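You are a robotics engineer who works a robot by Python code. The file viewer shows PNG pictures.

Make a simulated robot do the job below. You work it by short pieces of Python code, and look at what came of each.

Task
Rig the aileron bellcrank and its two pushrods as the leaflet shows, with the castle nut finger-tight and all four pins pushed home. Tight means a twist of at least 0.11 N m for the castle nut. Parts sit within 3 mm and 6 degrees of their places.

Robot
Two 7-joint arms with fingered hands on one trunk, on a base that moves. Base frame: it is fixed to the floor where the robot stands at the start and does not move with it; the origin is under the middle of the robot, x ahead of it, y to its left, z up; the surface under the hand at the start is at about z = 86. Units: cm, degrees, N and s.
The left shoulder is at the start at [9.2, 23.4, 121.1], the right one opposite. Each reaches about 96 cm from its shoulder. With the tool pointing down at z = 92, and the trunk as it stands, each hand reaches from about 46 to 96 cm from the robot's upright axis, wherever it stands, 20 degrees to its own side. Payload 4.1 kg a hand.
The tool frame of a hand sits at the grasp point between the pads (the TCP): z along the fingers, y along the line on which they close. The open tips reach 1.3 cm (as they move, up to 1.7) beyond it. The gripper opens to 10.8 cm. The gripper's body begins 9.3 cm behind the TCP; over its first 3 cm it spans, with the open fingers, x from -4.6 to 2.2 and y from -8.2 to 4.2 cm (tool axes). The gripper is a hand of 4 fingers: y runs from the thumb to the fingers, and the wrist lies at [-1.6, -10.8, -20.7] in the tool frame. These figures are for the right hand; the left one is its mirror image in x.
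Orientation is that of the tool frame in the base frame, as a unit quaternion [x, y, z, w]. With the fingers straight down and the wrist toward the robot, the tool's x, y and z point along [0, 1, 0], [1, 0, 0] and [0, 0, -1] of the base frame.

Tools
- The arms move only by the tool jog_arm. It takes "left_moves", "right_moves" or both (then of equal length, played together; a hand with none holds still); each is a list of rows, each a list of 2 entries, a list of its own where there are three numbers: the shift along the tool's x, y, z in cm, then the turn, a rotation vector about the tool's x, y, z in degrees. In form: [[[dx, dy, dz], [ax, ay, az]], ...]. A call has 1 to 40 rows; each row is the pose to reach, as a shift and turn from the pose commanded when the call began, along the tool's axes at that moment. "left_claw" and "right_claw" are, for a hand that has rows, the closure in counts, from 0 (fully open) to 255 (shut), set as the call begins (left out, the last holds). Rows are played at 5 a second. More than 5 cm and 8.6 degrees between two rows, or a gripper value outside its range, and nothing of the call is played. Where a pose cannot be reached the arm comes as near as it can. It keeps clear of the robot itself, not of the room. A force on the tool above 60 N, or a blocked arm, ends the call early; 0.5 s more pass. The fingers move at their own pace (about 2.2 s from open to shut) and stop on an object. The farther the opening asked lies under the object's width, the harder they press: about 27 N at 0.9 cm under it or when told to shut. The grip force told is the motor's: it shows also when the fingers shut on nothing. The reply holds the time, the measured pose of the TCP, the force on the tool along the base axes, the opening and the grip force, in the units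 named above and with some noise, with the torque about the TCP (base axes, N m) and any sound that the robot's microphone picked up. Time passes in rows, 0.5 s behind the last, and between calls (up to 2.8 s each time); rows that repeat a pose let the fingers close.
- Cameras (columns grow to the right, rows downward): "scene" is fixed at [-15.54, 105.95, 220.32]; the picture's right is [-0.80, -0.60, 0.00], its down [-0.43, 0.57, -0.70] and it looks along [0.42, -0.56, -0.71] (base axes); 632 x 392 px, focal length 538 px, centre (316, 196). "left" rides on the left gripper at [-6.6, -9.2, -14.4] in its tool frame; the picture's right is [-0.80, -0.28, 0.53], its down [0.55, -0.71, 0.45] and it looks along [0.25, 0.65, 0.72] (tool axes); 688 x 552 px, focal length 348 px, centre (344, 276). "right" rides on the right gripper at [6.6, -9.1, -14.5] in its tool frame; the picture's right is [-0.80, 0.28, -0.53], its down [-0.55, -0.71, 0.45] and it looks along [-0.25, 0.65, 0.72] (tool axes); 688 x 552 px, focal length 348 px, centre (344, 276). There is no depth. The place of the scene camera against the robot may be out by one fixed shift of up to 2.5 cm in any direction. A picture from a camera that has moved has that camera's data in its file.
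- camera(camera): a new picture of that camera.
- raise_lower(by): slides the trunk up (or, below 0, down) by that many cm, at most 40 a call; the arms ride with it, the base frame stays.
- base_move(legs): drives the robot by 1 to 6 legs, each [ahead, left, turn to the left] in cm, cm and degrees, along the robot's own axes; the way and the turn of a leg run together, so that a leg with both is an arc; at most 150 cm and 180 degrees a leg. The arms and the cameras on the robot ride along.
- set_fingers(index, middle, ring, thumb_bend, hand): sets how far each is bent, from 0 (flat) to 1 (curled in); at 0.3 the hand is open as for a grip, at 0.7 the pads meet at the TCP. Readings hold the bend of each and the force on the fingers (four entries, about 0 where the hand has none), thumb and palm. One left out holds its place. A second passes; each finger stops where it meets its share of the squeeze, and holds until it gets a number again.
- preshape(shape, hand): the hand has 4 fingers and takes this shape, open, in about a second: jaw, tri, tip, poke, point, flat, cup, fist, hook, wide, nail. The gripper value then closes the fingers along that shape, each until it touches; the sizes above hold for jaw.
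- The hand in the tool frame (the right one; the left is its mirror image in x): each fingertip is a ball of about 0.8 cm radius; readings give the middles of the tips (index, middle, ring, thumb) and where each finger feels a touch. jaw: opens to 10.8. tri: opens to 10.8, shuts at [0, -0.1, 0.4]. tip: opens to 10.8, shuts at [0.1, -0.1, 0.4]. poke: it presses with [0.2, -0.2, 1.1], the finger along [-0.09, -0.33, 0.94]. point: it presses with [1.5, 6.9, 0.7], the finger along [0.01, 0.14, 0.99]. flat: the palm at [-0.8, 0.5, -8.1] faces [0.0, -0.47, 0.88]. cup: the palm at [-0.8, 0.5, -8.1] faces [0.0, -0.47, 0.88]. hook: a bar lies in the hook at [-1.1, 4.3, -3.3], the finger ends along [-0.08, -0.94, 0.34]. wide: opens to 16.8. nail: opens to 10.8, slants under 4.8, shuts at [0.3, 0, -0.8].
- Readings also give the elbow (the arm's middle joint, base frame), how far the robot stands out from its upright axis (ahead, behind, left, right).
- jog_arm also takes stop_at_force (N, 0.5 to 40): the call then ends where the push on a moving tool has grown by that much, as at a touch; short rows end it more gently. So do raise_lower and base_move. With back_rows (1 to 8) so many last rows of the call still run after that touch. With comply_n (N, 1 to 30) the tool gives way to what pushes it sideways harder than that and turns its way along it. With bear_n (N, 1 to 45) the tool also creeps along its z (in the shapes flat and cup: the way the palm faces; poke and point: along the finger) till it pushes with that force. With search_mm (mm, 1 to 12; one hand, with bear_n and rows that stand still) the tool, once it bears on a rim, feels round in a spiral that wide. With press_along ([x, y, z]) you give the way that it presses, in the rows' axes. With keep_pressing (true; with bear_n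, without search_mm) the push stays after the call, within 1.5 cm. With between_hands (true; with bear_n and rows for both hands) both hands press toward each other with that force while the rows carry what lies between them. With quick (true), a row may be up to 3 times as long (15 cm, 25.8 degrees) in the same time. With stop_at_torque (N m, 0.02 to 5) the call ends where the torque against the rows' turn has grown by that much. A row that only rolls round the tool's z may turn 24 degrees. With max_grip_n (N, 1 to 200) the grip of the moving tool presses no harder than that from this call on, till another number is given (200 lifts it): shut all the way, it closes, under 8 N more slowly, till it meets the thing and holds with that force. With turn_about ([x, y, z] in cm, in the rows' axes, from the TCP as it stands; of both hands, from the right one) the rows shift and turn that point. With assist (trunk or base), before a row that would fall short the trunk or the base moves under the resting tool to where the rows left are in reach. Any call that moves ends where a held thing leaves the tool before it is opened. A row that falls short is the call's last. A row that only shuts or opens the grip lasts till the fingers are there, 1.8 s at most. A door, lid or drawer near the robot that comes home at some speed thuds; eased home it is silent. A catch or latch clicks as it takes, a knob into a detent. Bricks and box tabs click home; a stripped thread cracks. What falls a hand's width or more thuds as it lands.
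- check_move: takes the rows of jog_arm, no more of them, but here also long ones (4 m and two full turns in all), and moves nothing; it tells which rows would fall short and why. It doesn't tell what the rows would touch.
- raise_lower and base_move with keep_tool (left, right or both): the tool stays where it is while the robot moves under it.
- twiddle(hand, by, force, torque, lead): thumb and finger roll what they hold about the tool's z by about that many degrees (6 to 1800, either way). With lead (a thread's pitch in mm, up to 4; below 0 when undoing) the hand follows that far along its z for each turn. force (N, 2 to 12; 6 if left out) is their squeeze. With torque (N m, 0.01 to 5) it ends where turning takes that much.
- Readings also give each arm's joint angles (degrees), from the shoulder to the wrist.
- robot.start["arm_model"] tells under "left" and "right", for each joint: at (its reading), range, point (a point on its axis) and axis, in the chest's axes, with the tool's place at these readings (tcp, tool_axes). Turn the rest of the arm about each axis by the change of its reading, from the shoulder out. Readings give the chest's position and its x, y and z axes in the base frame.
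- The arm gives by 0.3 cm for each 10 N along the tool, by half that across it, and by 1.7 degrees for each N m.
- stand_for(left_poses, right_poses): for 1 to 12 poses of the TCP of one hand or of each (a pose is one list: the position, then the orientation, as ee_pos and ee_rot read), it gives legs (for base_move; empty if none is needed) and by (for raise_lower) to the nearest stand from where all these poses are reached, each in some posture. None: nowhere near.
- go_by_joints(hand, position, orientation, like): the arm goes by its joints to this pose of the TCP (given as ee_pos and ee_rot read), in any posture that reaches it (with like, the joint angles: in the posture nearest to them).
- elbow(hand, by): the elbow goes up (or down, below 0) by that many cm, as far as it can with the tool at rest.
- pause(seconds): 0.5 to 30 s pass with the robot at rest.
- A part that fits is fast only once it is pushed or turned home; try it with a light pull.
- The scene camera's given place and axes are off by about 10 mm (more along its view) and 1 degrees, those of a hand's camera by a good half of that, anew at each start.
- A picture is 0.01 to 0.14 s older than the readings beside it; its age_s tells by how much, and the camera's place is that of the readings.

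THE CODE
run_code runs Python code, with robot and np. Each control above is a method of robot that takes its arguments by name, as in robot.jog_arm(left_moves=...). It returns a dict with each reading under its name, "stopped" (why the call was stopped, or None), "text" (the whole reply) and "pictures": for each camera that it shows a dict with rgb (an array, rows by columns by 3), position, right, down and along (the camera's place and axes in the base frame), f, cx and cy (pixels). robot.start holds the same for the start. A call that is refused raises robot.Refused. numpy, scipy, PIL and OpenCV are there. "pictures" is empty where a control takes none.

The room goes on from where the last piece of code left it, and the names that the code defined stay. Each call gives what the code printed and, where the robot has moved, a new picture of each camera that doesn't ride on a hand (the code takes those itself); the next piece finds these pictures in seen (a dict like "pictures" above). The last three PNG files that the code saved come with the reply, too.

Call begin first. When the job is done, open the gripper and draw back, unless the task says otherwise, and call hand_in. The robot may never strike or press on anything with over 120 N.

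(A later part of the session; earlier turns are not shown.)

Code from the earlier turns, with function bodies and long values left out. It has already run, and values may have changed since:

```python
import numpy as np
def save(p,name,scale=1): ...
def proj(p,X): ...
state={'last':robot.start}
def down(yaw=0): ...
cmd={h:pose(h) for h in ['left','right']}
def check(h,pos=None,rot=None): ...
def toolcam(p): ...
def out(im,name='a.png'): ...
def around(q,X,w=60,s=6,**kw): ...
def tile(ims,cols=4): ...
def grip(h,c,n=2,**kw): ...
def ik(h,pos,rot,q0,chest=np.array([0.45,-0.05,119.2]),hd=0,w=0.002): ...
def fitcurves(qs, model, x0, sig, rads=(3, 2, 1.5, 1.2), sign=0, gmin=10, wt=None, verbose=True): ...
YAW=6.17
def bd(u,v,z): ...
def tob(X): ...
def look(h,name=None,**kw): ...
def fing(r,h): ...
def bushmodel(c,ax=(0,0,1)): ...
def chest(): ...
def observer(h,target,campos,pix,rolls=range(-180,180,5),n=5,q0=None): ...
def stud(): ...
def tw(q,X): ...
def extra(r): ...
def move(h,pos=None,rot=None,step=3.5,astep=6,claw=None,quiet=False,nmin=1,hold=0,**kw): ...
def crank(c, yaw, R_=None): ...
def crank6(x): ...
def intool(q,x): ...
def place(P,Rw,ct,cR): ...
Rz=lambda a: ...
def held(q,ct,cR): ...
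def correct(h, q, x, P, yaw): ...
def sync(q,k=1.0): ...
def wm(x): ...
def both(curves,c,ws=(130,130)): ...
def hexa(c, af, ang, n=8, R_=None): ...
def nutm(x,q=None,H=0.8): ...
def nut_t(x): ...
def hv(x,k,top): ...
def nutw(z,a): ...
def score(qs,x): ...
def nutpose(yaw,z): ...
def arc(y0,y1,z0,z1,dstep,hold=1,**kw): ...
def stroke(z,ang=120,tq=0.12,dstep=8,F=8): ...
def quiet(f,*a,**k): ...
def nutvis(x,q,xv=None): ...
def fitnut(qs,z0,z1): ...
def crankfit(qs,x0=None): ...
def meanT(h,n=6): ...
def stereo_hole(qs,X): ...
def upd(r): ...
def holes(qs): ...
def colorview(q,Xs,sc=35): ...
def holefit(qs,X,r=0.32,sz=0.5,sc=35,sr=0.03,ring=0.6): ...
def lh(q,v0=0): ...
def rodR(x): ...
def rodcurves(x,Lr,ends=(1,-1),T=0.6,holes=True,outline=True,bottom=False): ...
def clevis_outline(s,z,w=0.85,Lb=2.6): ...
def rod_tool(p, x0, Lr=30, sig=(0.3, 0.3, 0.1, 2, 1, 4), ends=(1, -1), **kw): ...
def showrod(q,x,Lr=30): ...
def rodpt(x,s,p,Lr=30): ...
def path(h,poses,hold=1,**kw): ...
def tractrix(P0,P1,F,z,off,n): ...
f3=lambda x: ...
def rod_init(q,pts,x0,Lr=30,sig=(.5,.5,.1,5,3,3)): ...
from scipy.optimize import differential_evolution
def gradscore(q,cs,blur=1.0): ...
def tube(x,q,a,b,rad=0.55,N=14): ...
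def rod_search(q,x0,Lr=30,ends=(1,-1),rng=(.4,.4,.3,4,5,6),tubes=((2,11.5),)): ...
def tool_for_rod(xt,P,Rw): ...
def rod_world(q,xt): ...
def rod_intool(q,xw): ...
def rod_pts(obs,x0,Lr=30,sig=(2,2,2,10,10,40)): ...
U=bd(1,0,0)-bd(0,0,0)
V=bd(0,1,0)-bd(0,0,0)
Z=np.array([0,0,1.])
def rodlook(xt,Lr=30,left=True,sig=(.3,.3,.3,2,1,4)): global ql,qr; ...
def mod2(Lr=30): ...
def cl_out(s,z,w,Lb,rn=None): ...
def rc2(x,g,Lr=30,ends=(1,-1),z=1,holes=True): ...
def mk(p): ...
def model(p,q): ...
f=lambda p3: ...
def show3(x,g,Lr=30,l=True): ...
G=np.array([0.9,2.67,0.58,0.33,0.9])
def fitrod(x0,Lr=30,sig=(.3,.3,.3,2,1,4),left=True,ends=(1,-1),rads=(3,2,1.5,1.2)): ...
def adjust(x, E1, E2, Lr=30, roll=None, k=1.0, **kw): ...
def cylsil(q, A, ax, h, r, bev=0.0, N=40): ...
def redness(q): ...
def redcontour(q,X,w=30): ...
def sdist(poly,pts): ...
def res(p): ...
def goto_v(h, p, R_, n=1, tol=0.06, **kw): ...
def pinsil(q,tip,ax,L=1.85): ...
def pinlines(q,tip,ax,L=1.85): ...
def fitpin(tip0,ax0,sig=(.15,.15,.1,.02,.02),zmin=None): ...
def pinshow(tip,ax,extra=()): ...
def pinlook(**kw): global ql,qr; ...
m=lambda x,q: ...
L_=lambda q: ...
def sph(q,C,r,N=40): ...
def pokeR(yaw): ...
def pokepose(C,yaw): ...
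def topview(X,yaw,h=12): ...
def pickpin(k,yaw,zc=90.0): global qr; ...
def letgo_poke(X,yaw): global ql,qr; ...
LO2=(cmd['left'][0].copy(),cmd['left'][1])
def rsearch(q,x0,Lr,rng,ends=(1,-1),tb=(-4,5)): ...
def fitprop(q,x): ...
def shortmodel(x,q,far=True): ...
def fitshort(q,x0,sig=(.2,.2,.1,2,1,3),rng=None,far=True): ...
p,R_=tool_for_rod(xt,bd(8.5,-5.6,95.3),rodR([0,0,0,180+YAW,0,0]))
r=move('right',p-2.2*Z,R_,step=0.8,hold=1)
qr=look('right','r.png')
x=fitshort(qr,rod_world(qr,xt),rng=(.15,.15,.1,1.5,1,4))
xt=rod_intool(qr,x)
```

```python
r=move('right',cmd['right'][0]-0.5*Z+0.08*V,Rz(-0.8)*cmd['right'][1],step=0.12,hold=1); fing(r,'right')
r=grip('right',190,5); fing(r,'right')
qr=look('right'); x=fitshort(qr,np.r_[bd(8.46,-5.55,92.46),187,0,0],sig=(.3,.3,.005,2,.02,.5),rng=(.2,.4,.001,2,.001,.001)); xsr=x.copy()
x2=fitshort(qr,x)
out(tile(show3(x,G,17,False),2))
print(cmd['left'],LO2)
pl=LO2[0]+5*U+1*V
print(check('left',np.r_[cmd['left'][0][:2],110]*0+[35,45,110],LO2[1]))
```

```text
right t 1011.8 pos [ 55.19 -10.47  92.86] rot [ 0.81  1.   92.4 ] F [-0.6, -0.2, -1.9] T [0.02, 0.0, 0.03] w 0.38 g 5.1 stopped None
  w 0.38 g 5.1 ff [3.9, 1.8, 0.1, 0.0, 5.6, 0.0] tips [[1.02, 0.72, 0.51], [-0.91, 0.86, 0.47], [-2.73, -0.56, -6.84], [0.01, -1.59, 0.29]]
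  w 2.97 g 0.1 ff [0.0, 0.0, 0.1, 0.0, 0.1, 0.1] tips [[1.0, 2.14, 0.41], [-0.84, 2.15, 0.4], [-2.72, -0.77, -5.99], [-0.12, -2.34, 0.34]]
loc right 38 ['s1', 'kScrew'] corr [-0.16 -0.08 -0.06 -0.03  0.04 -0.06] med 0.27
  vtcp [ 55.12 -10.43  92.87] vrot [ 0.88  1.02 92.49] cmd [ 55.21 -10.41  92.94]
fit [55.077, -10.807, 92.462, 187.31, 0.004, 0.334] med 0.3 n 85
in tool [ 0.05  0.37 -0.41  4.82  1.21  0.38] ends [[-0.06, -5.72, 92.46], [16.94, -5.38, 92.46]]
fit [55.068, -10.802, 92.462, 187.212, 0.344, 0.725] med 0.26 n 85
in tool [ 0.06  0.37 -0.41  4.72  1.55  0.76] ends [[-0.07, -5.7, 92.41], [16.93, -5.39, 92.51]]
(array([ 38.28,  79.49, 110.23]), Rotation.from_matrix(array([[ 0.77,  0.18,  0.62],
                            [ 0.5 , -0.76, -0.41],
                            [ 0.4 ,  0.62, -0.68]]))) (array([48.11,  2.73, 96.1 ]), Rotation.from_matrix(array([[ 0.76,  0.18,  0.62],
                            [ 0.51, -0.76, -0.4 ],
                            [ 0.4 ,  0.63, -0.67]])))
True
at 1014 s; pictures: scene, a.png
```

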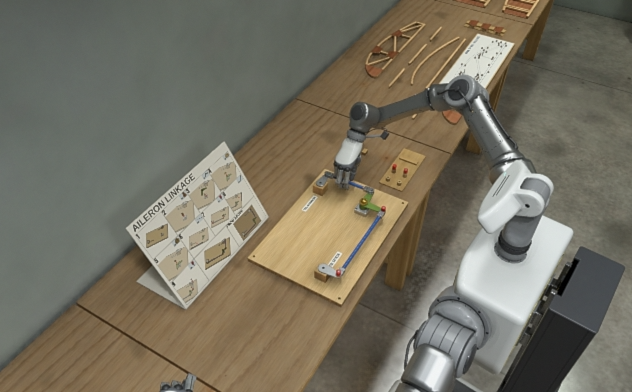

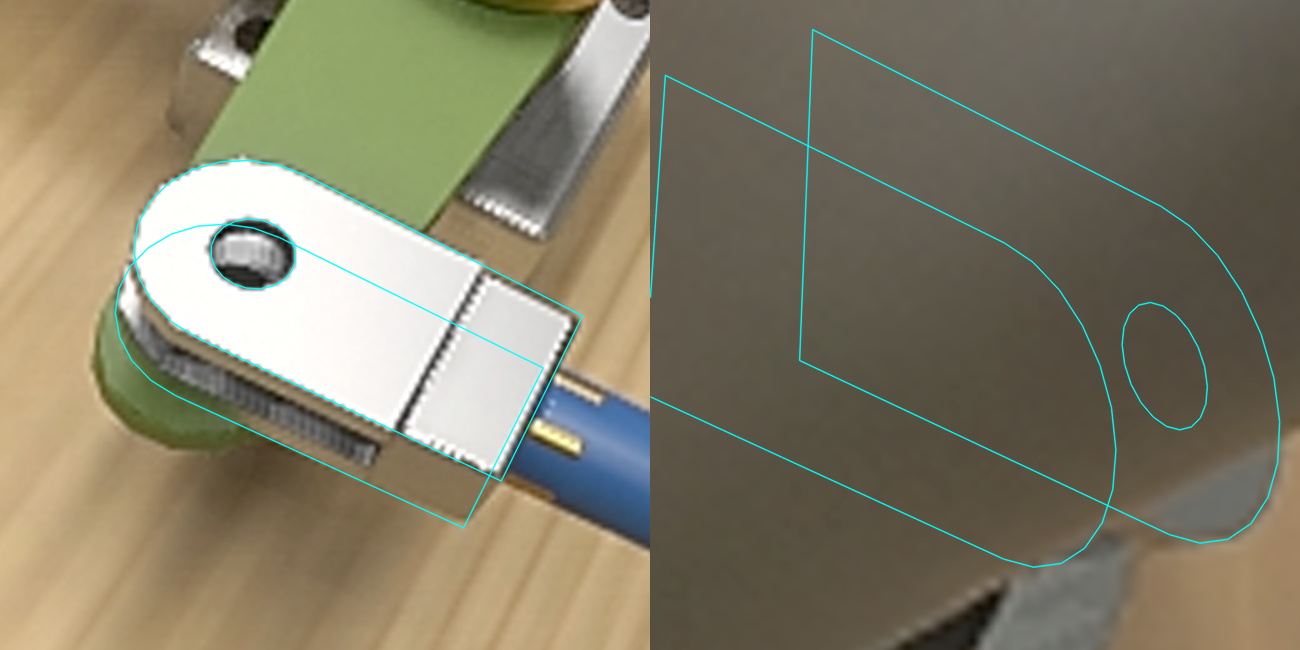

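```python
tcL=toolcam(dict(cam='left',f=347.9)); 
def camat(h,pos,R_):
    tc=toolcam(dict(cam=h,f=347.9,cx=344,cy=276)); q=dict(tc); q['position']=pos+R_.apply(tc['position'])
    for k in ('right','down','along'): q[k]=R_.apply(tc[k])
    return q
AE=bd(17,-6.5,92); CE=bd(0,-6.5,92)
qn=np.array(state['last']['left_joint angles']); print(qn)
cands=[]
for cp in [(6,13,98),(9,13,98),(3,13,98),(6,16,99),(10,16,99)]:
  for pix in [(420,380),(430,330),(440,420),(400,440)]:
    for ro,pos,R_,qq,m in observer('left',AE,bd(*cp),pix,q0=np.array([50,85,-85,110,53,29,-4.5])):
        q=camat('left',pos,R_); u=proj(q,CE)
        if not(380<u[0]<665 and 25<u[1]<530 or 100<u[0]<665 and 25<u[1]<120): continue
        if pos[2]<95.3: continue
        cands.append((cp,pix,ro,pos,R_,qq,m,u))
for i,c in enumerate(cands): print(i,c[0],c[1],c[2],tob(c[3]).round(1),c[4].apply(Z).round(2),np.round(c[5]),round(c[6]),c[7].round())
```

```text
(6, 16, 99) (400, 440) 90 [11.7  0.3 98.4] [ 0.24 -0.77 -0.6 ] [ 77.  23. -93.  77.  53.  25.  15.] 46 [602. 246.]
167 (6, 16, 99) (400, 440) 95 [11.4  0.2 98.2] [ 0.26 -0.74 -0.61] [ 79.  24. -95.  78.  52.  25.  12.] 47 [579. 232.]
168 (6, 16, 99) (400, 440) 100 [11.1  0.1 98.1] [ 0.29 -0.72 -0.63] [ 81.  24. -97.  78.  53.  25.   9.] 47 [557. 220.]
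169 (6, 16, 99) (400, 440) 105 [10.8  0.1 97.8] [ 0.32 -0.7  -0.64] [ 81.  24. -96.  78.  45.  23.  11.] 47 [535. 210.]
170 (6, 16, 99) (400, 440) 110 [10.5 -0.  97.6] [ 0.35 -0.68 -0.64] [ 83.  24. -98.  79.  46.  22.   8.] 47 [512. 202.]
171 (6, 16, 99) (400, 440) 115 [10.3 -0.1 97.3] [ 0.38 -0.66 -0.65] [  85.   24. -100.   80.   46.   21.    5.] 47 [490. 196.]
172 (6, 16, 99) (400, 440) 120 [10.  -0.1 97.1] [ 0.41 -0.64 -0.65] [  85.   24. -101.   80.   43.   20.    4.] 46 [469. 191.]
173 (6, 16, 99) (400, 440) 125 [ 9.8 -0.1 96.8] [ 0.44 -0.62 -0.65] [  86.   24. -102.   81.   40.   18.    3.] 45 [447. 188.]
174 (6, 16, 99) (400, 440) 130 [ 9.6 -0.1 96.5] [ 0.47 -0.6  -0.64] [  87.   24. -102.   81.   38.   16.    2.] 45 [426. 186.]
175 (6, 16, 99) (400, 440) 135 [ 9.4 -0.1 96.1] [ 0.5  -0.59 -0.63] [  88.   23. -103.   82.   35.   15.    1.] 44 [406. 186.]
176 (6, 16, 99) (400, 440) 140 [ 9.3 -0.  95.8] [ 0.54 -0.57 -0.62] [  89.   23. -104.   82.   32.   13.   -0.] 43 [385. 187.]
177 (10, 16, 99) (420, 380) 75 [15.8  0.5 97.2] [ 0.21 -0.73 -0.65] [  82.   19. -102.   64.   51.   33.   28.] 42 [643. 181.]
178 (10, 16, 99) (420, 380) 80 [15.6  0.4 97.2] [ 0.24 -0.71 -0.66] [  82.   19. -102.   64.   48.   33.   26.] 42 [619. 167.]
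179 (10, 16, 99) (420, 380) 85 [15.3  0.3 97.3] [ 0.28 -0.7  -0.66] [  83.   20. -102.   65.   45.   32.   23.] 43 [594. 154.]
180 (10, 16, 99) (420, 380) 90 [15.1  0.2 97.3] [ 0.31 -0.68 -0.66] [  84.   20. -102.   65.   43.   31.   21.] 43 [570. 144.]
181 (10, 16, 99) (420, 380) 95 [14.8  0.1 97.3] [ 0.34 -0.67 -0.66] [  85.   20. -103.   66.   42.   30.   18.] 43 [545. 136.]
182 (10, 16, 99) (420, 380) 100 [14.5  0.  97.3] [ 0.38 -0.66 -0.65] [  85.   20. -102.   67.   38.   29.   17.] 43 [521. 130.]
183 (10, 16, 99) (420, 380) 105 [14.3 -0.  97.2] [ 0.41 -0.64 -0.65] [  86.   21. -103.   68.   37.   28.   13.] 44 [497. 125.]
184 (10, 16, 99) (420, 380) 110 [14.  -0.1 97.2] [ 0.44 -0.63 -0.63] [  85.   21. -101.   68.   30.   26.   14.] 44 [474. 123.]
185 (10, 16, 99) (420, 380) 115 [13.8 -0.1 97.1] [ 0.48 -0.62 -0.62] [  88.   21. -105.   71.   36.   25.    6.] 42 [451. 122.]
186 (10, 16, 99) (420, 380) 120 [13.5 -0.2 97. ] [ 0.51 -0.62 -0.6 ] [  88.   21. -104.   72.   33.   24.    4.] 43 [428. 122.]
187 (10, 16, 99) (420, 380) 125 [13.3 -0.2 96.8] [ 0.54 -0.61 -0.58] [  87.   21. -103.   72.   25.   22.    6.] 44 [406. 124.]
188 (10, 16, 99) (420, 380) 130 [13.1 -0.2 96.7] [ 0.57 -0.6  -0.56] [  89.   22. -105.   74.   29.   20.   -1.] 42 [385. 128.]
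189 (10, 16, 99) (430, 330) 75 [17.5  1.4 96.2] [ 0.31 -0.64 -0.7 ] [ 81.  21. -97.  69.  52.  21.  21.] 44 [658. 109.]
190 (10, 16, 99) (430, 330) 80 [17.3  1.2 96.4] [ 0.34 -0.63 -0.7 ] [  84.   21. -101.   71.   60.   22.   12.] 44 [633.  95.]
191 (10, 16, 99) (430, 330) 85 [17.2  1.1 96.6] [ 0.38 -0.61 -0.69] [  84.   22. -100.   71.   57.   21.   10.] 45 [607.  83.]
192 (10, 16, 99) (430, 330) 90 [17.   1.  96.8] [ 0.42 -0.6  -0.68] [  84.   22. -100.   72.   55.   20.    7.] 45 [580.  74.]
193 (10, 16, 99) (430, 330) 95 [16.8  0.9 97. ] [ 0.46 -0.59 -0.67] [  85.   22. -100.   73.   54.   19.    3.] 45 [554.  66.]
194 (10, 16, 99) (430, 330) 100 [16.6  0.8 97.2] [ 0.49 -0.58 -0.65] [  87.   22. -102.   75.   58.   18.   -4.] 45 [527.  61.]
195 (10, 16, 99) (430, 330) 105 [16.3  0.6 97.3] [ 0.53 -0.57 -0.63] [  87.   23. -101.   76.   56.   16.   -8.] 46 [502.  59.]
196 (10, 16, 99) (430, 330) 110 [16.1  0.5 97.4] [ 0.56 -0.56 -0.61] [ 85.  23. -99.  76.  47.  14.  -6.] 46 [476.  58.]
197 (10, 16, 99) (430, 330) 115 [15.8  0.4 97.5] [ 0.59 -0.56 -0.58] [  87.   23. -100.   78.   54.   13.  -16.] 46 [451.  59.]
198 (10, 16, 99) (430, 330) 120 [15.5  0.3 97.6] [ 0.62 -0.55 -0.55] [  87.   23. -100.   79.   55.   11.  -21.] 46 [427.  61.]
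199 (10, 16, 99) (430, 330) 125 [15.3  0.2 97.6] [ 0.65 -0.55 -0.52] [ 86.  23. -99.  80.  52.   9. -25.] 46 [404.  66.]
200 (10, 16, 99) (430, 330) 130 [15.   0.1 97.6] [ 0.68 -0.55 -0.49] [ 86.  24. -98.  81.  49.   7. -27.] 47 [381.  72.]
201 (10, 16, 99) (430, 330) 135 [14.7  0.  97.6] [ 0.7  -0.55 -0.46] [ 85.  24. -97.  82.  44.   5. -28.] 47 [359.  80.]
202 (10, 16, 99) (430, 330) 140 [14.4 -0.  97.6] [ 0.72 -0.55 -0.42] [ 84.  24. -97.  82.  38.   3. -27.] 47 [339.  89.]
203 (10, 16, 99) (430, 330) 145 [14.1 -0.1 97.5] [ 0.74 -0.56 -0.38] [ 84.  23. -97.  82.  31.   2. -25.] 46 [319.  99.]
204 (10, 16, 99) (430, 330) 150 [13.8 -0.2 97.4] [ 0.75 -0.57 -0.34] [ 84.  23. -97.  83.  27.   1. -27.] 46 [301. 111.]
205 (10, 16, 99) (440, 420) 75 [14.9  0.  98.9] [ 0.23 -0.78 -0.58] [  82.   19. -101.   63.   49.   39.   23.] 42 [640. 201.]
206 (10, 16, 99) (440, 420) 80 [14.5 -0.1 98.8] [ 0.25 -0.77 -0.59] [ 79.  19. -96.  62.  38.  37.  26.] 42 [613. 189.]
207 (10, 16, 99) (440, 420) 85 [14.1 -0.2 98.8] [ 0.28 -0.76 -0.59] [ 81.  19. -99.  63.  39.  37.  21.] 42 [587. 179.]
208 (10, 16, 99) (440, 420) 90 [13.7 -0.3 98.7] [ 0.3  -0.74 -0.6 ] [ 82.  20. -99.  64.  36.  36.  20.] 43 [562. 171.]
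209 (10, 16, 99) (440, 420) 95 [13.4 -0.3 98.6] [ 0.33 -0.73 -0.6 ] [  84.   20. -102.   66.   38.   36.   15.] 43 [537. 166.]
210 (10, 16, 99) (440, 420) 100 [13.  -0.4 98.4] [ 0.36 -0.72 -0.59] [  84.   20. -101.   66.   34.   35.   14.] 43 [512. 162.]
211 (10, 16, 99) (440, 420) 105 [12.6 -0.5 98.2] [ 0.39 -0.71 -0.59] [ 82.  20. -97.  65.  23.  33.  17.] 43 [489. 160.]
212 (10, 16, 99) (440, 420) 110 [12.3 -0.5 98. ] [ 0.41 -0.7  -0.58] [  86.   21. -103.   68.   31.   32.    8.] 44 [466. 159.]
213 (10, 16, 99) (440, 420) 115 [12.  -0.5 97.8] [ 0.44 -0.69 -0.57] [  85.   21. -101.   68.   24.   31.    9.] 44 [443. 160.]
214 (10, 16, 99) (440, 420) 120 [11.7 -0.5 97.5] [ 0.47 -0.68 -0.56] [  87.   21. -104.   70.   26.   29.    5.] 43 [422. 162.]
215 (10, 16, 99) (440, 420) 125 [11.4 -0.5 97.2] [ 0.49 -0.68 -0.55] [  87.   21. -103.   71.   21.   28.    4.] 44 [401. 166.]
216 (10, 16, 99) (440, 420) 130 [11.1 -0.5 96.9] [ 0.52 -0.67 -0.53] [  87.   21. -103.   71.   16.   26.    4.] 44 [381. 171.]
217 (10, 16, 99) (400, 440) 70 [14.1 -0.2 98.4] [ 0.05 -0.83 -0.56] [ 77.  15. -96.  54.  39.  44.  43.] 38 [649. 279.]
218 (10, 16, 99) (400, 440) 75 [13.8 -0.2 98.3] [ 0.08 -0.81 -0.58] [ 79.  16. -99.  55.  40.  45.  40.] 39 [627. 261.]
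219 (10, 16, 99) (400, 440) 80 [13.5 -0.3 98.2] [ 0.1  -0.79 -0.6 ] [ 78.  16. -97.  55.  34.  44.  40.] 39 [604. 245.]
220 (10, 16, 99) (400, 440) 85 [13.1 -0.4 98.1] [ 0.13 -0.78 -0.62] [ 80.  16. -99.  56.  33.  44.  37.] 39 [581. 231.]
221 (10, 16, 99) (400, 440) 90 [12.8 -0.4 97.9] [ 0.16 -0.76 -0.63] [  83.   17. -103.   57.   37.   44.   32.] 40 [559. 219.]
222 (10, 16, 99) (400, 440) 95 [12.5 -0.5 97.7] [ 0.19 -0.74 -0.64] [ 81.  17. -99.  57.  27.  43.  33.] 40 [536. 209.]
223 (10, 16, 99) (400, 440) 100 [12.2 -0.5 97.5] [ 0.22 -0.72 -0.65] [  84.   17. -103.   59.   31.   42.   28.] 40 [514. 201.]
224 (10, 16, 99) (400, 440) 105 [11.9 -0.5 97.2] [ 0.25 -0.71 -0.66] [  86.   18. -106.   61.   32.   41.   24.] 41 [492. 194.]
225 (10, 16, 99) (400, 440) 110 [11.6 -0.5 96.9] [ 0.29 -0.69 -0.66] [  86.   18. -106.   61.   29.   40.   22.] 41 [470. 189.]
226 (10, 16, 99) (400, 440) 115 [11.4 -0.5 96.7] [ 0.32 -0.68 -0.66] [  86.   18. -105.   62.   23.   39.   22.] 41 [448. 186.]
227 (10, 16, 99) (400, 440) 120 [11.2 -0.4 96.4] [ 0.35 -0.66 -0.66] [  88.   18. -107.   64.   24.   37.   18.] 40 [427. 184.]
228 (10, 16, 99) (400, 440) 125 [11.  -0.4 96. ] [ 0.39 -0.65 -0.65] [  89.   19. -108.   65.   22.   35.   15.] 39 [406. 184.]
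229 (10, 16, 99) (400, 440) 130 [10.9 -0.3 95.7] [ 0.42 -0.64 -0.64] [  89.   19. -108.   66.   19.   33.   14.] 39 [386. 185.]
at 1014 s; pictures: none, as the robot has not moved
```

```python
pl=bd(20,4.5,96.2); Rl=Rz(-4)*LO2[1]
q=camat('left',pl,Rl); print(tob(q['position']),proj(q,AE),proj(q,CE),proj(q,bd(8.5,-6,92)))
qq,e,m=ik('left',pl,Rl,np.array([50,85,-85,110,53,29,-4.5]),*chest()); print(np.round(qq),e,m)
move('left',np.array([42,42,108.]),Rl)
print(check('left',pl+6*Z,Rl),check('left',pl,Rl))
```

```text
[ 7.79 15.72 98.1 ] [482.84 241.82] [ 788.91 -111.83] [592.1  119.77]
[ 55.  16. -58.  80.  24. -16.   7.] 3.4567013048970226e-05 39.29643534534058
left t 1016.8 pos [ 41.96  42.04 107.92] rot [ -1.68 -50.89 -65.13] F [-0.5, 0.3, 1.1] T [-0.02, -0.02, 0.02] w 0.0 g 0.0 stopped None
True True
at 1017 s; pictures: scene
```

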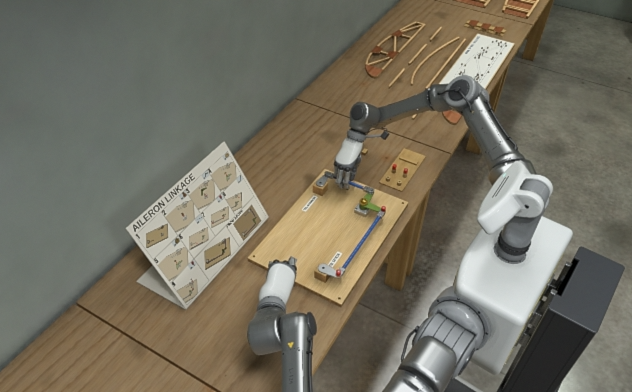

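```python
move('left',pl+6*Z,Rl); move('left',pl,Rl,step=1.5,hold=1,stop_at_force=5)
qr=look('right'); sync(qr)
XT=np.array([0.0,0.1,-0.24,0,0,0.])
p,R_=tool_for_rod(XT,xsr[:3],rodR(np.r_[xsr[:4],0,0]))
move('right',p,R_,step=0.2,astep=1.5,hold=1)
qr=look('right'); ql=look('left','l.png')
def shortmodel2(x,q,far=True):
    if q['cam']=='right': return shortmodel(x,q,far)
    return rc2(x,G,17,(-1,),holes=False)+tube(x,q,-5.3,-2.5)
def fitshort2(x0,sig=(.2,.2,.1,2,1,3),rng=None,far=True):
    if rng is not None:
        x0=differential_evolution(lambda x:-gradscore(qr,shortmodel2(x,qr,far))-0.6*gradscore(ql,shortmodel2(x,ql)),[(a-b,a+b) for a,b in zip(x0,rng)],maxiter=40,popsize=12,seed=1,polish=False,tol=1e-4).x
    x=fitcurves([qr,ql],lambda x,q:shortmodel2(x,q,far),x0,sig); print('in tool',rod_intool(qr,x),'ends',[tob(rodpt(x,s,(0,0,0),17)).round(3).tolist() for s in (1,-1)]); return x
def show4(x):
    L_=[proj(ql,c) for c in rc2(x,G,17,(-1,))+rc2(x,G,17,(-1,),-1,False)+tube(x,ql,-5.3,-2.5)]; c=rodpt(x,-1,(-1.2,0,0),17)
    return tile(show3(x,G,17,False)+[around(ql,c,93,7,gamma=.7,grid=0,lines=L_),around(ql,c,93,7,gamma=.7)],2)
x=fitshort2(xsr,far=False)
out(show4(x))
```

```text
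left t 1021.5 pos [ 65.55   0.47 101.98] rot [ -2.04 -50.72 -65.42] F [0.2, 0.3, 0.1] T [-0.02, 0.02, -0.01] w 0.0 g 0.1 stopped None
left t 1024.9 pos [65.63  0.4  95.98] rot [ -1.95 -50.62 -65.32] F [-0.1, -1.0, 0.0] T [0.0, 0.0, 0.01] w 0.0 g 0.0 stopped None
loc right 39 ['s1', 'kScrew'] corr [ 0.08 -0.07  0.08  0.03 -0.02  0.  ] med 0.44
  vtcp [ 55.14 -10.66  92.73] vrot [ 1.    0.89 92.51] cmd [ 55.21 -10.41  92.94]
right t 1027.1 pos [ 54.94 -10.48  92.77] rot [-0.27 -0.09 97.11] F [-0.2, -0.2, -0.1] T [0.0, -0.01, 0.01] w 2.97 g 0.1 stopped None
loc right 37 ['s1', 'kScrew'] corr [-0.07  0.02  0.09  0.05  0.06 -0.02] med 0.35
  vtcp [ 55.05 -10.49  92.75] vrot [-0.15 -0.19 97.1 ] cmd [ 55.06 -10.71  92.7 ]
loc left 18 ['aScrew'] corr [-0.04  0.03 -0.02 -0.01  0.03 -0.07] med 0.3
  vtcp [65.52  0.43 96.02] vrot [ -1.88 -50.63 -65.37] cmd [65.49  0.43 96.2 ]
fit [55.077, -10.798, 92.467, 187.561, -0.074, 0.565] med 0.24 n 133
in tool [ 0.01  0.31 -0.28  0.46 -0.29  0.58] ends [[-0.057, -5.751, 92.478], [16.938, -5.338, 92.456]]
at 1027 s; pictures: scene, l.png, a.png
```

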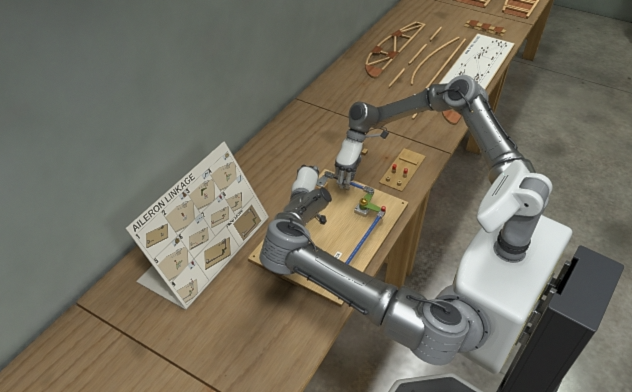

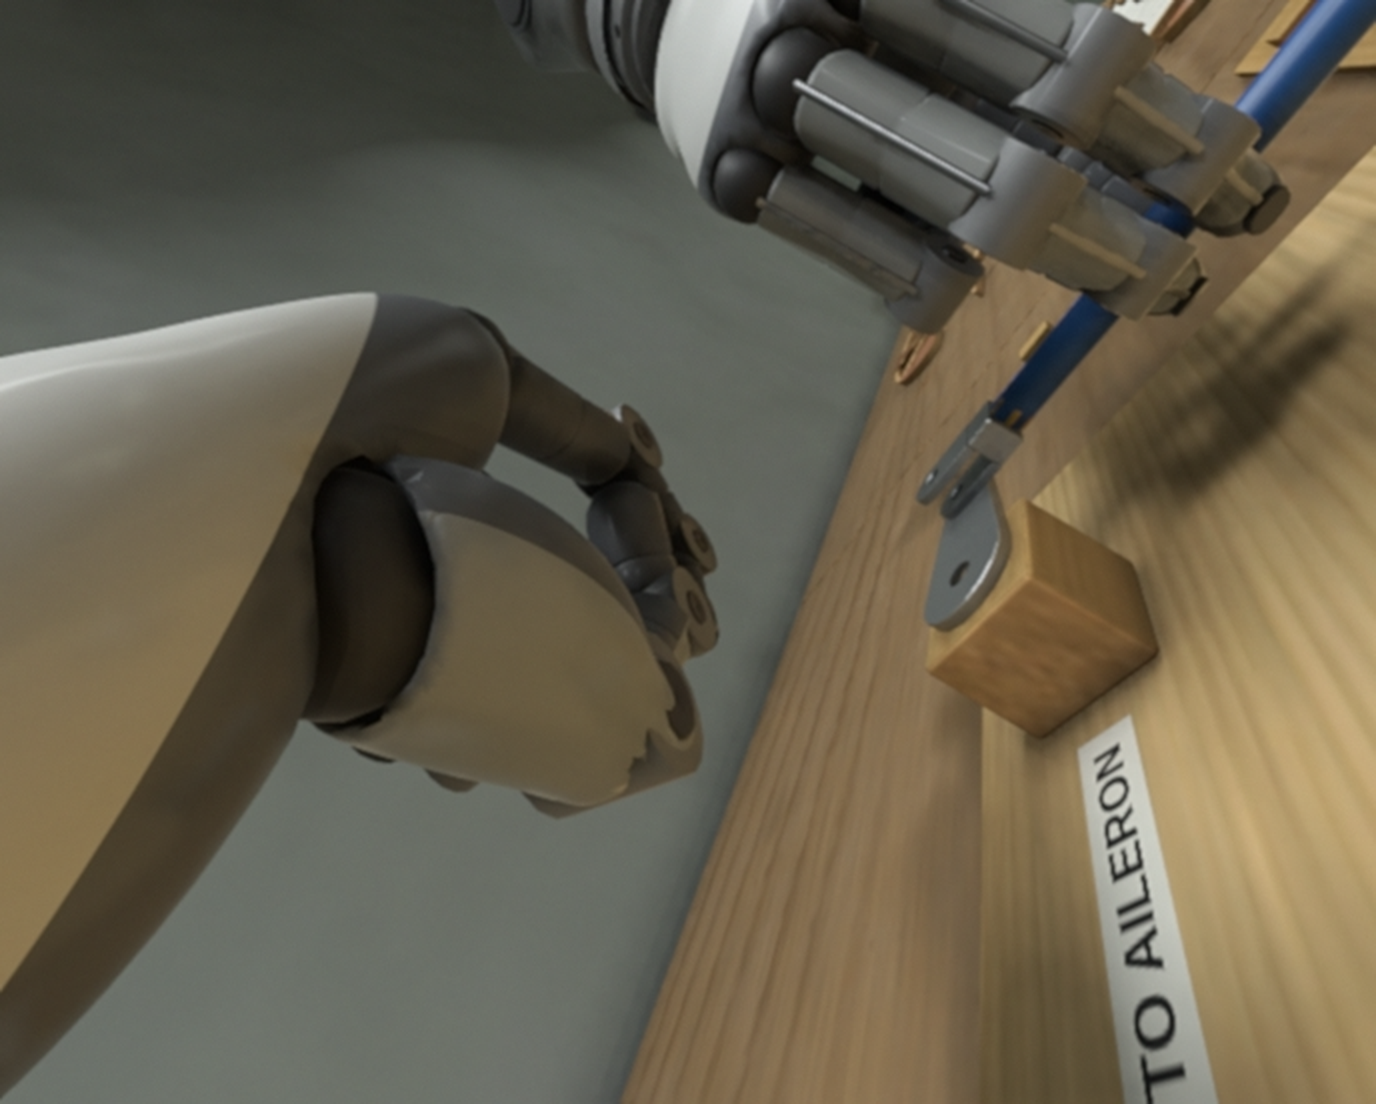

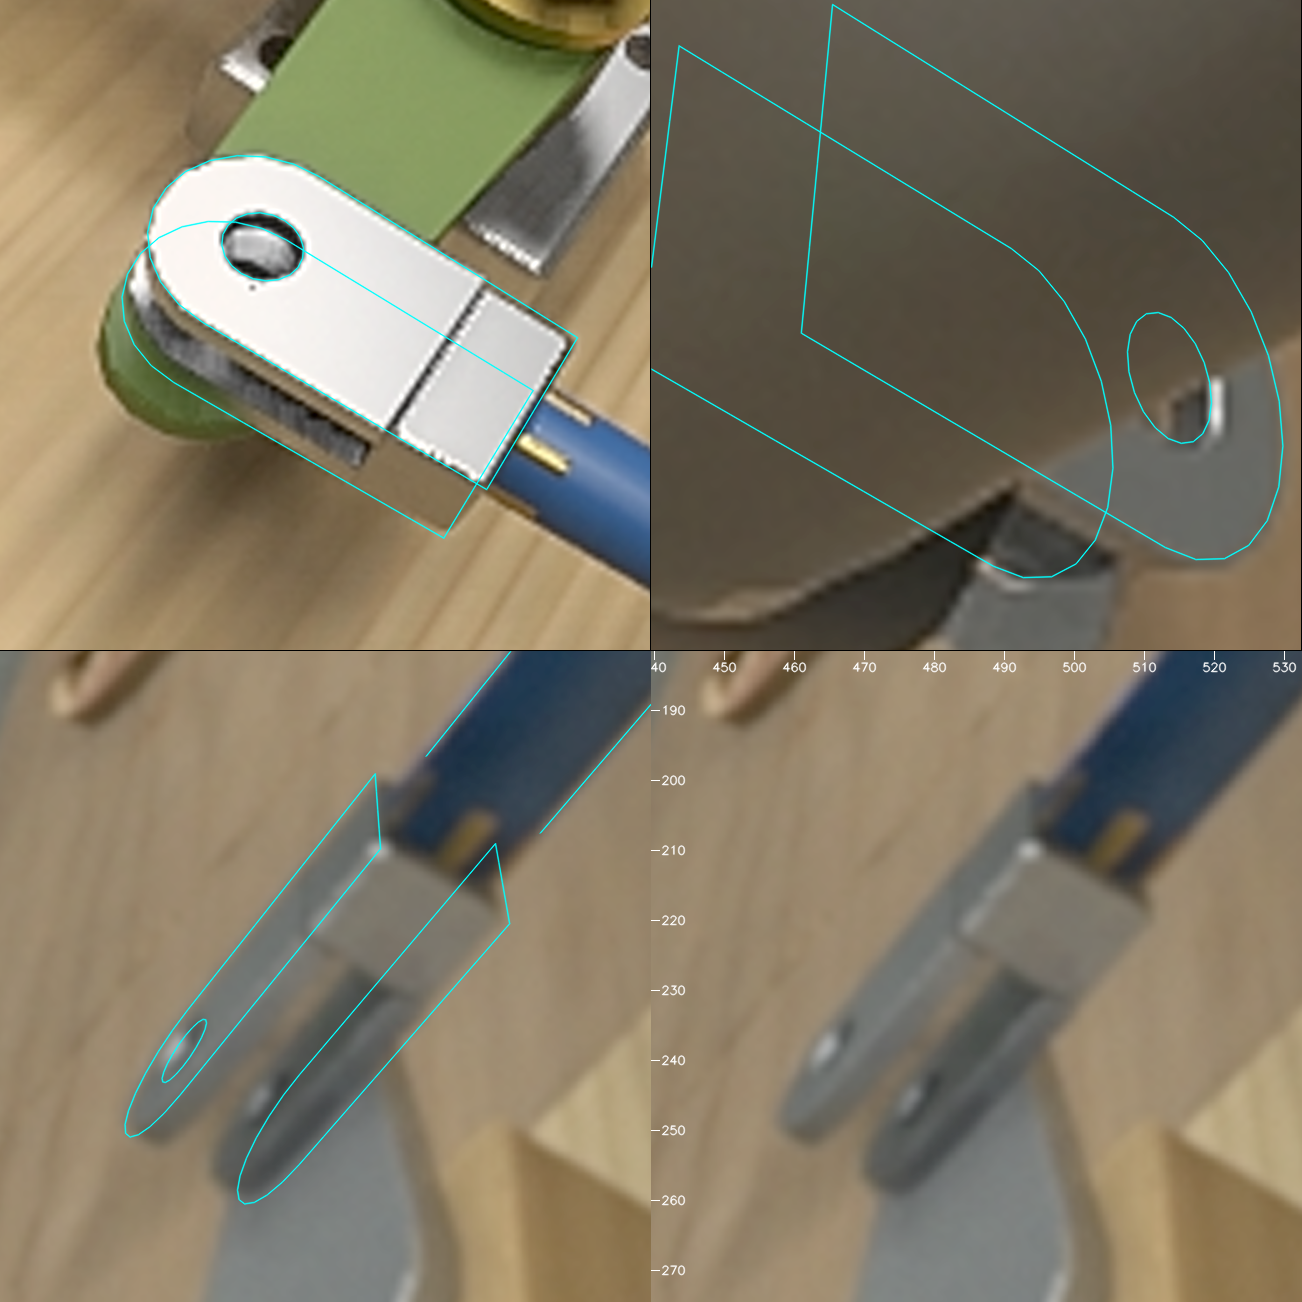

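```python
def shortmodel2(x,q,far=True):
    if q['cam']=='right': return shortmodel(x,q,far)
    return rc2(x,G,17,(-1,),holes=False)+tube(x,q,-5.3,-2.8)+tube(x,q,2.3,3.6,N=8)
x=fitshort2(x,far=False); xsr=x.copy()
move('right',cmd['right'][0]-0.2*V-0.03*Z,hold=1)
r=grip('right',255,8,max_grip_n=5); fing(r,'right')
qr=look('right'); ql=look('left'); x=fitshort2(x,rng=(.1,.35,.02,2.5,.1,3)); xt=rod_intool(qr,x)
e1,e2=[tob(rodpt(x,s,(0,0,0),17)) for s in (1,-1)]
p0,Rc_=cmd['right']; R_=Rz(180+YAW-x[3]%360)*Rc_; dv=-8.25-(e1[1]+e2[1])/2; du=8.5-(e1[0]+e2[0])/2
ps=[(p0+0.15*Z,Rc_),(p0+0.35*Z,Rc_)]+[(p0+0.35*Z+V*dv*a+du*U,R_) for a in (.2,.4,.6,.8,1,1)]+[(p0+V*dv+du*U+Z*a,R_) for a in (0,-0.4,-0.72)]
r=path('right',ps,hold=1); fing(r,'right')
qr=look('right'); ql=look('left'); x=fitshort2(rod_world(qr,xt),rng=(.1,.15,.08,1.5,.8,3)); xt=rod_intool(qr,x)
out(show4(x))
```

```text
fit [55.077, -10.797, 92.465, 187.543, -0.045, 0.556] med 0.21 n 146
in tool [ 0.01  0.31 -0.28  0.44 -0.26  0.57] ends [[-0.058, -5.747, 92.471], [16.937, -5.34, 92.458]]
right t 1027.6 pos [ 55.   -10.71  92.69] rot [-0.27 -0.09 97.11] F [-0.4, 0.0, -0.3] T [0.02, 0.01, 0.0] w 2.97 g 0.0 stopped None
  w 0.58 g 4.8 ff [2.6, 2.6, 0.0, 0.0, 5.1, 0.0] tips [[0.95, 0.76, 0.48], [-0.92, 0.78, 0.39], [-2.73, -0.58, -6.91], [-0.06, -1.61, 0.3]]
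loc right 33 ['s1', 'kScrew'] corr [ 0.04 -0.05 -0.03  0.03  0.02 -0.  ] med 0.33
  vtcp [ 55.08 -10.66  92.71] vrot [-0.13 -0.2  97.09] cmd [ 55.09 -10.91  92.67]
loc left 19 ['aScrew'] corr [-0.03  0.03 -0.02 -0.03  0.04 -0.07] med 0.33
  vtcp [65.53  0.43 96.01] vrot [ -1.9  -50.63 -65.37] cmd [65.49  0.43 96.2 ]
fit [55.122, -11.019, 92.457, 186.647, 0.013, -0.021] med 0.23 n 178
in tool [ 0.01  0.36 -0.25 -0.44 -0.19  0.01] ends [[-0.039, -5.839, 92.455], [16.96, -5.698, 92.459]]
right t 1033.1 pos [ 55.29 -13.18  92.02] rot [-0.09 -0.27 96.65] F [0.2, 0.1, 0.0] T [-0.01, 0.0, 0.01] w 0.64 g 4.7 stopped None
  w 0.64 g 4.7 ff [2.6, 2.2, 0.0, 0.1, 4.7, 0.1] tips [[0.95, 0.76, 0.48], [-0.81, 0.93, 0.56], [-2.72, -0.5, -7.02], [-0.06, -1.61, 0.3]]
loc right 35 ['s1', 'bFR', 'kScrew'] corr [-0.    0.03  0.07  0.   -0.03 -0.01] med 0.3
  vtcp [ 55.36 -13.18  92.02] vrot [-0.06 -0.23 96.57] cmd [ 55.39 -13.37  91.95]
loc left 22 ['aScrew'] corr [-0.05  0.02 -0.02 -0.    0.02 -0.02] med 0.4
  vtcp [65.52  0.43 96.02] vrot [ -1.84 -50.63 -65.33] cmd [65.49  0.43 96.2 ]
fit [55.387, -13.532, 91.756, -172.84, -0.903, 2.139] med 0.22 n 179
in tool [ 0.02  0.35 -0.26  0.59 -1.1   2.23] ends [[-0.044, -8.443, 91.89], [16.952, -8.149, 91.622]]
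at 1033 s; pictures: scene, a.png
```

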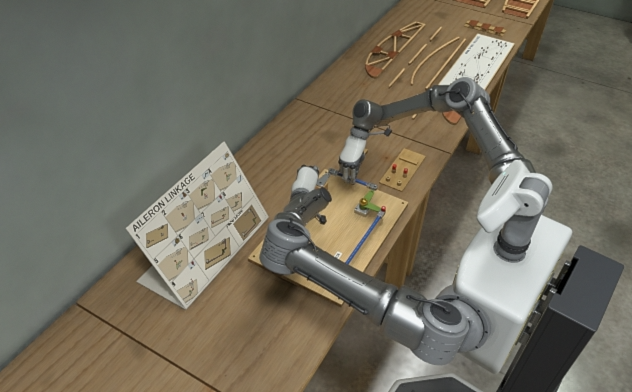

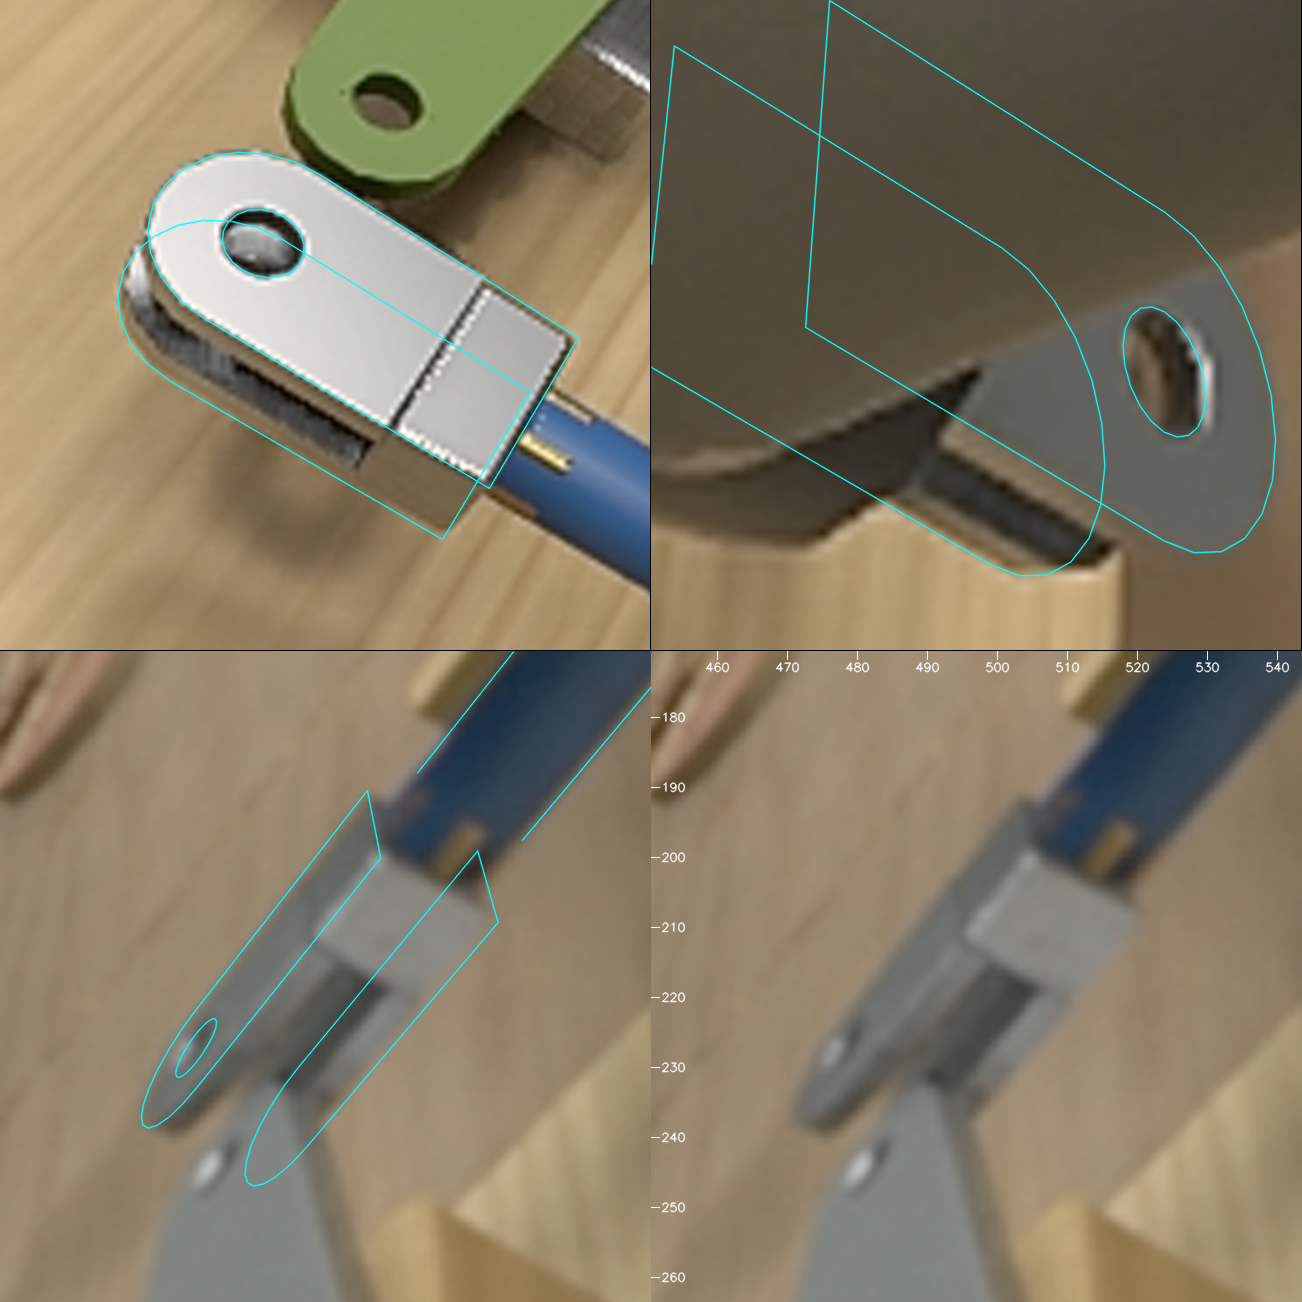

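```python
SH=quiet(holefit,[qr],bd(0,-6,91.85),sz=0.005,sr=0.01,sc=18); print('short hole',tob(SH))
adjust(x,bd(-0.02,-8.15,91.67),bd(16.98,-8.15,91.67),Lr=17,k=0.9,hold=1)
qr=look('right'); ql=look('left'); x=fitshort2(rod_world(qr,xt),rng=(.1,.15,.08,1.5,.8,3)); xt=rod_intool(qr,x)
out(show4(x))
```

```text
short hole [-0.06 -6.02 91.85]
adjust [ 0.01  0.15 -0.09] [ 0.1  -0.9  -0.99]
right t 1034.0 pos [ 55.4  -13.09  91.98] rot [-0.73 -0.73 95.61] F [0.2, -1.0, -0.2] T [0.03, 0.01, 0.01] w 0.57 g 4.4 stopped None
loc right 42 ['s1', 'bFR', 'kScrew'] corr [ 0.01  0.03 -0.01  0.08  0.03  0.02] med 0.34
  vtcp [ 55.37 -13.03  91.94] vrot [-0.65 -0.7  95.55] cmd [ 55.4  -13.22  91.87]
loc left 18 ['aScrew'] corr [-0.03  0.04 -0.03 -0.04  0.04 -0.11] med 0.27
  vtcp [65.55  0.43 96.  ] vrot [ -1.93 -50.63 -65.4 ] cmd [65.49  0.43 96.2 ]
fit [55.406, -13.391, 91.656, -174.682, 0.698, 0.09] med 0.23 n 179
in tool [ 0.    0.36 -0.28 -0.24 -0.15  0.08] ends [[-0.01, -8.031, 91.552], [16.987, -8.284, 91.759]]
at 1034 s; pictures: scene, a.png
```

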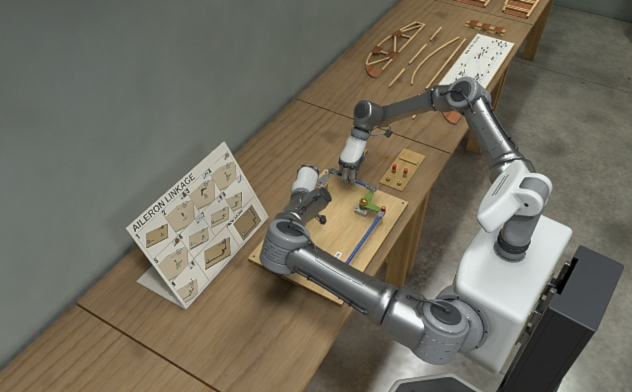

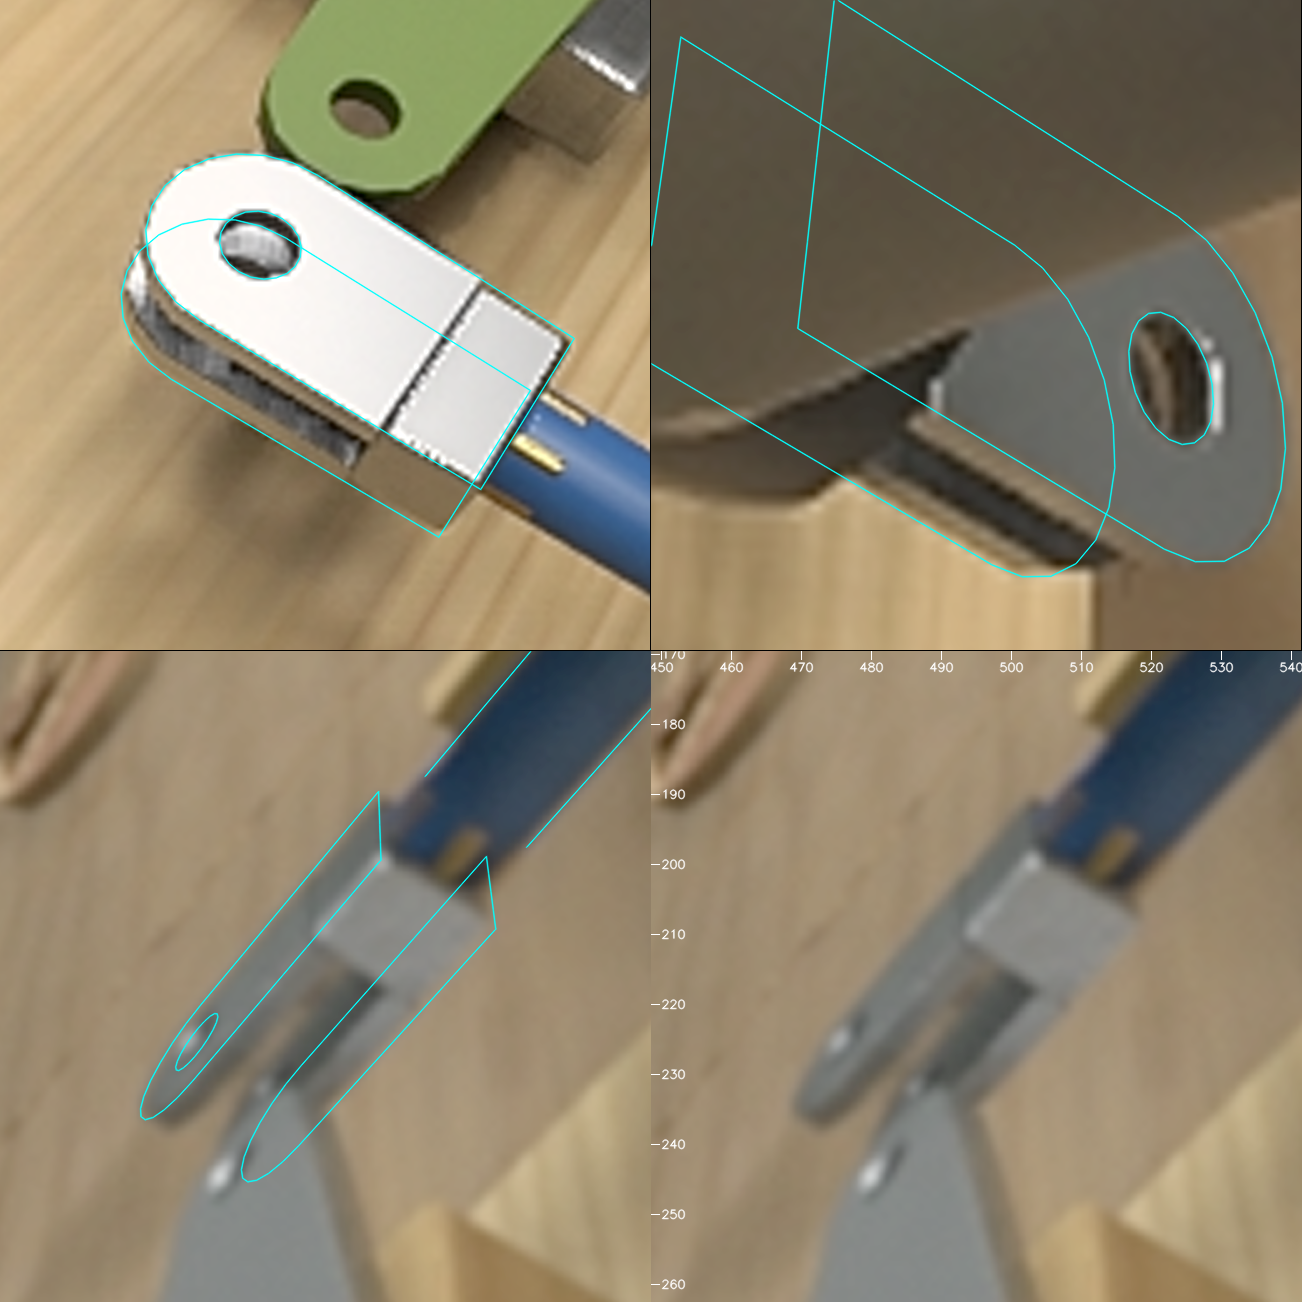

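```python
adjust(x,bd(-0.03,-8.05,91.61),bd(16.97,-8.15,91.71),Lr=17,k=1.0,hold=1)
qr=look('right'); ql=look('left'); x=fitshort2(rod_world(qr,xt),rng=(.1,.15,.08,1.5,1.0,3)); xt=rod_intool(qr,x)
```

```text
adjust [-0.02  0.06  0.  ] [-0.04  0.36  0.52]
right t 1034.9 pos [ 55.28 -12.97  91.89] rot [-0.55 -0.73 96.07] F [-0.8, 0.6, -0.9] T [-0.02, -0.02, 0.03] w 0.45 g 4.7 stopped None
loc right 41 ['s1', 'bFR', 'kScrew'] corr [ 0.05 -0.01 -0.1  -0.07  0.15 -0.08] med 0.26
  vtcp [ 55.32 -12.93  91.88] vrot [-0.53 -0.7  96.07] cmd [ 55.38 -13.17  91.87]
loc left 19 ['aScrew'] corr [-0.04  0.03 -0.02 -0.03  0.03 -0.07] med 0.42
  vtcp [65.53  0.43 96.01] vrot [ -1.89 -50.64 -65.37] cmd [65.49  0.43 96.2 ]
fit [55.364, -13.29, 91.573, -174.111, 0.645, -2.456] med 0.23 n 181
in tool [ 0.    0.36 -0.31 -0.18 -0.13 -2.39] ends [[-0.042, -8.01, 91.478], [16.956, -8.094, 91.669]]
at 1035 s; pictures: scene
```

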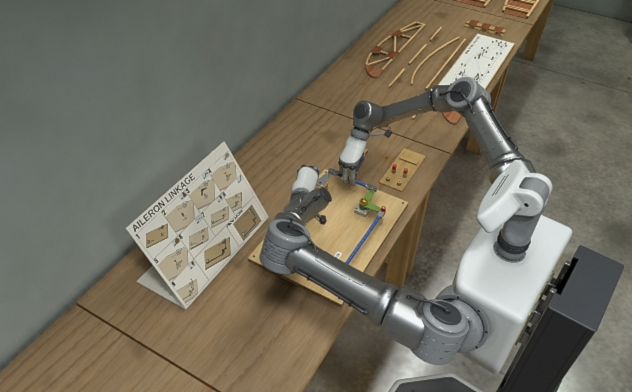

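```python
adjust(x,bd(-0.04,-8.02,91.62),bd(16.96,-8.08,91.66),Lr=17,k=1.0,hold=1)
qr=look('right'); ql=look('left'); x=fitshort2(rod_world(qr,xt),rng=(.1,.15,.08,1.5,1.0,3)); xt=rod_intool(qr,x)
```

```text
adjust [0.   0.   0.07] [-0.05  0.51  0.08]
right t 1035.8 pos [ 55.32 -13.07  92.1 ] rot [-0.46 -0.09 96.07] F [0.0, 0.5, -0.6] T [0.01, 0.02, 0.05] w 0.66 g 4.7 stopped None
loc right 32 ['s1', 'bFR', 'kScrew'] corr [-0.03 -0.03 -0.09  0.05  0.11 -0.04] med 0.31
  vtcp [ 55.37 -12.93  92.  ] vrot [-0.32 -0.12 96.09] cmd [ 55.38 -13.16  91.94]
loc left 18 ['aScrew'] corr [-0.04  0.01 -0.02 -0.01  0.03 -0.04] med 0.28
  vtcp [65.52  0.42 96.01] vrot [ -1.86 -50.63 -65.35] cmd [65.49  0.43 96.2 ]
fit [55.399, -13.27, 91.713, -173.59, -0.84, 1.697] med 0.23 n 175
in tool [ 0.01  0.34 -0.28  0.32 -1.1   1.56] ends [[-0.005, -8.072, 91.838], [16.993, -8.001, 91.588]]
at 1036 s; pictures: scene
```

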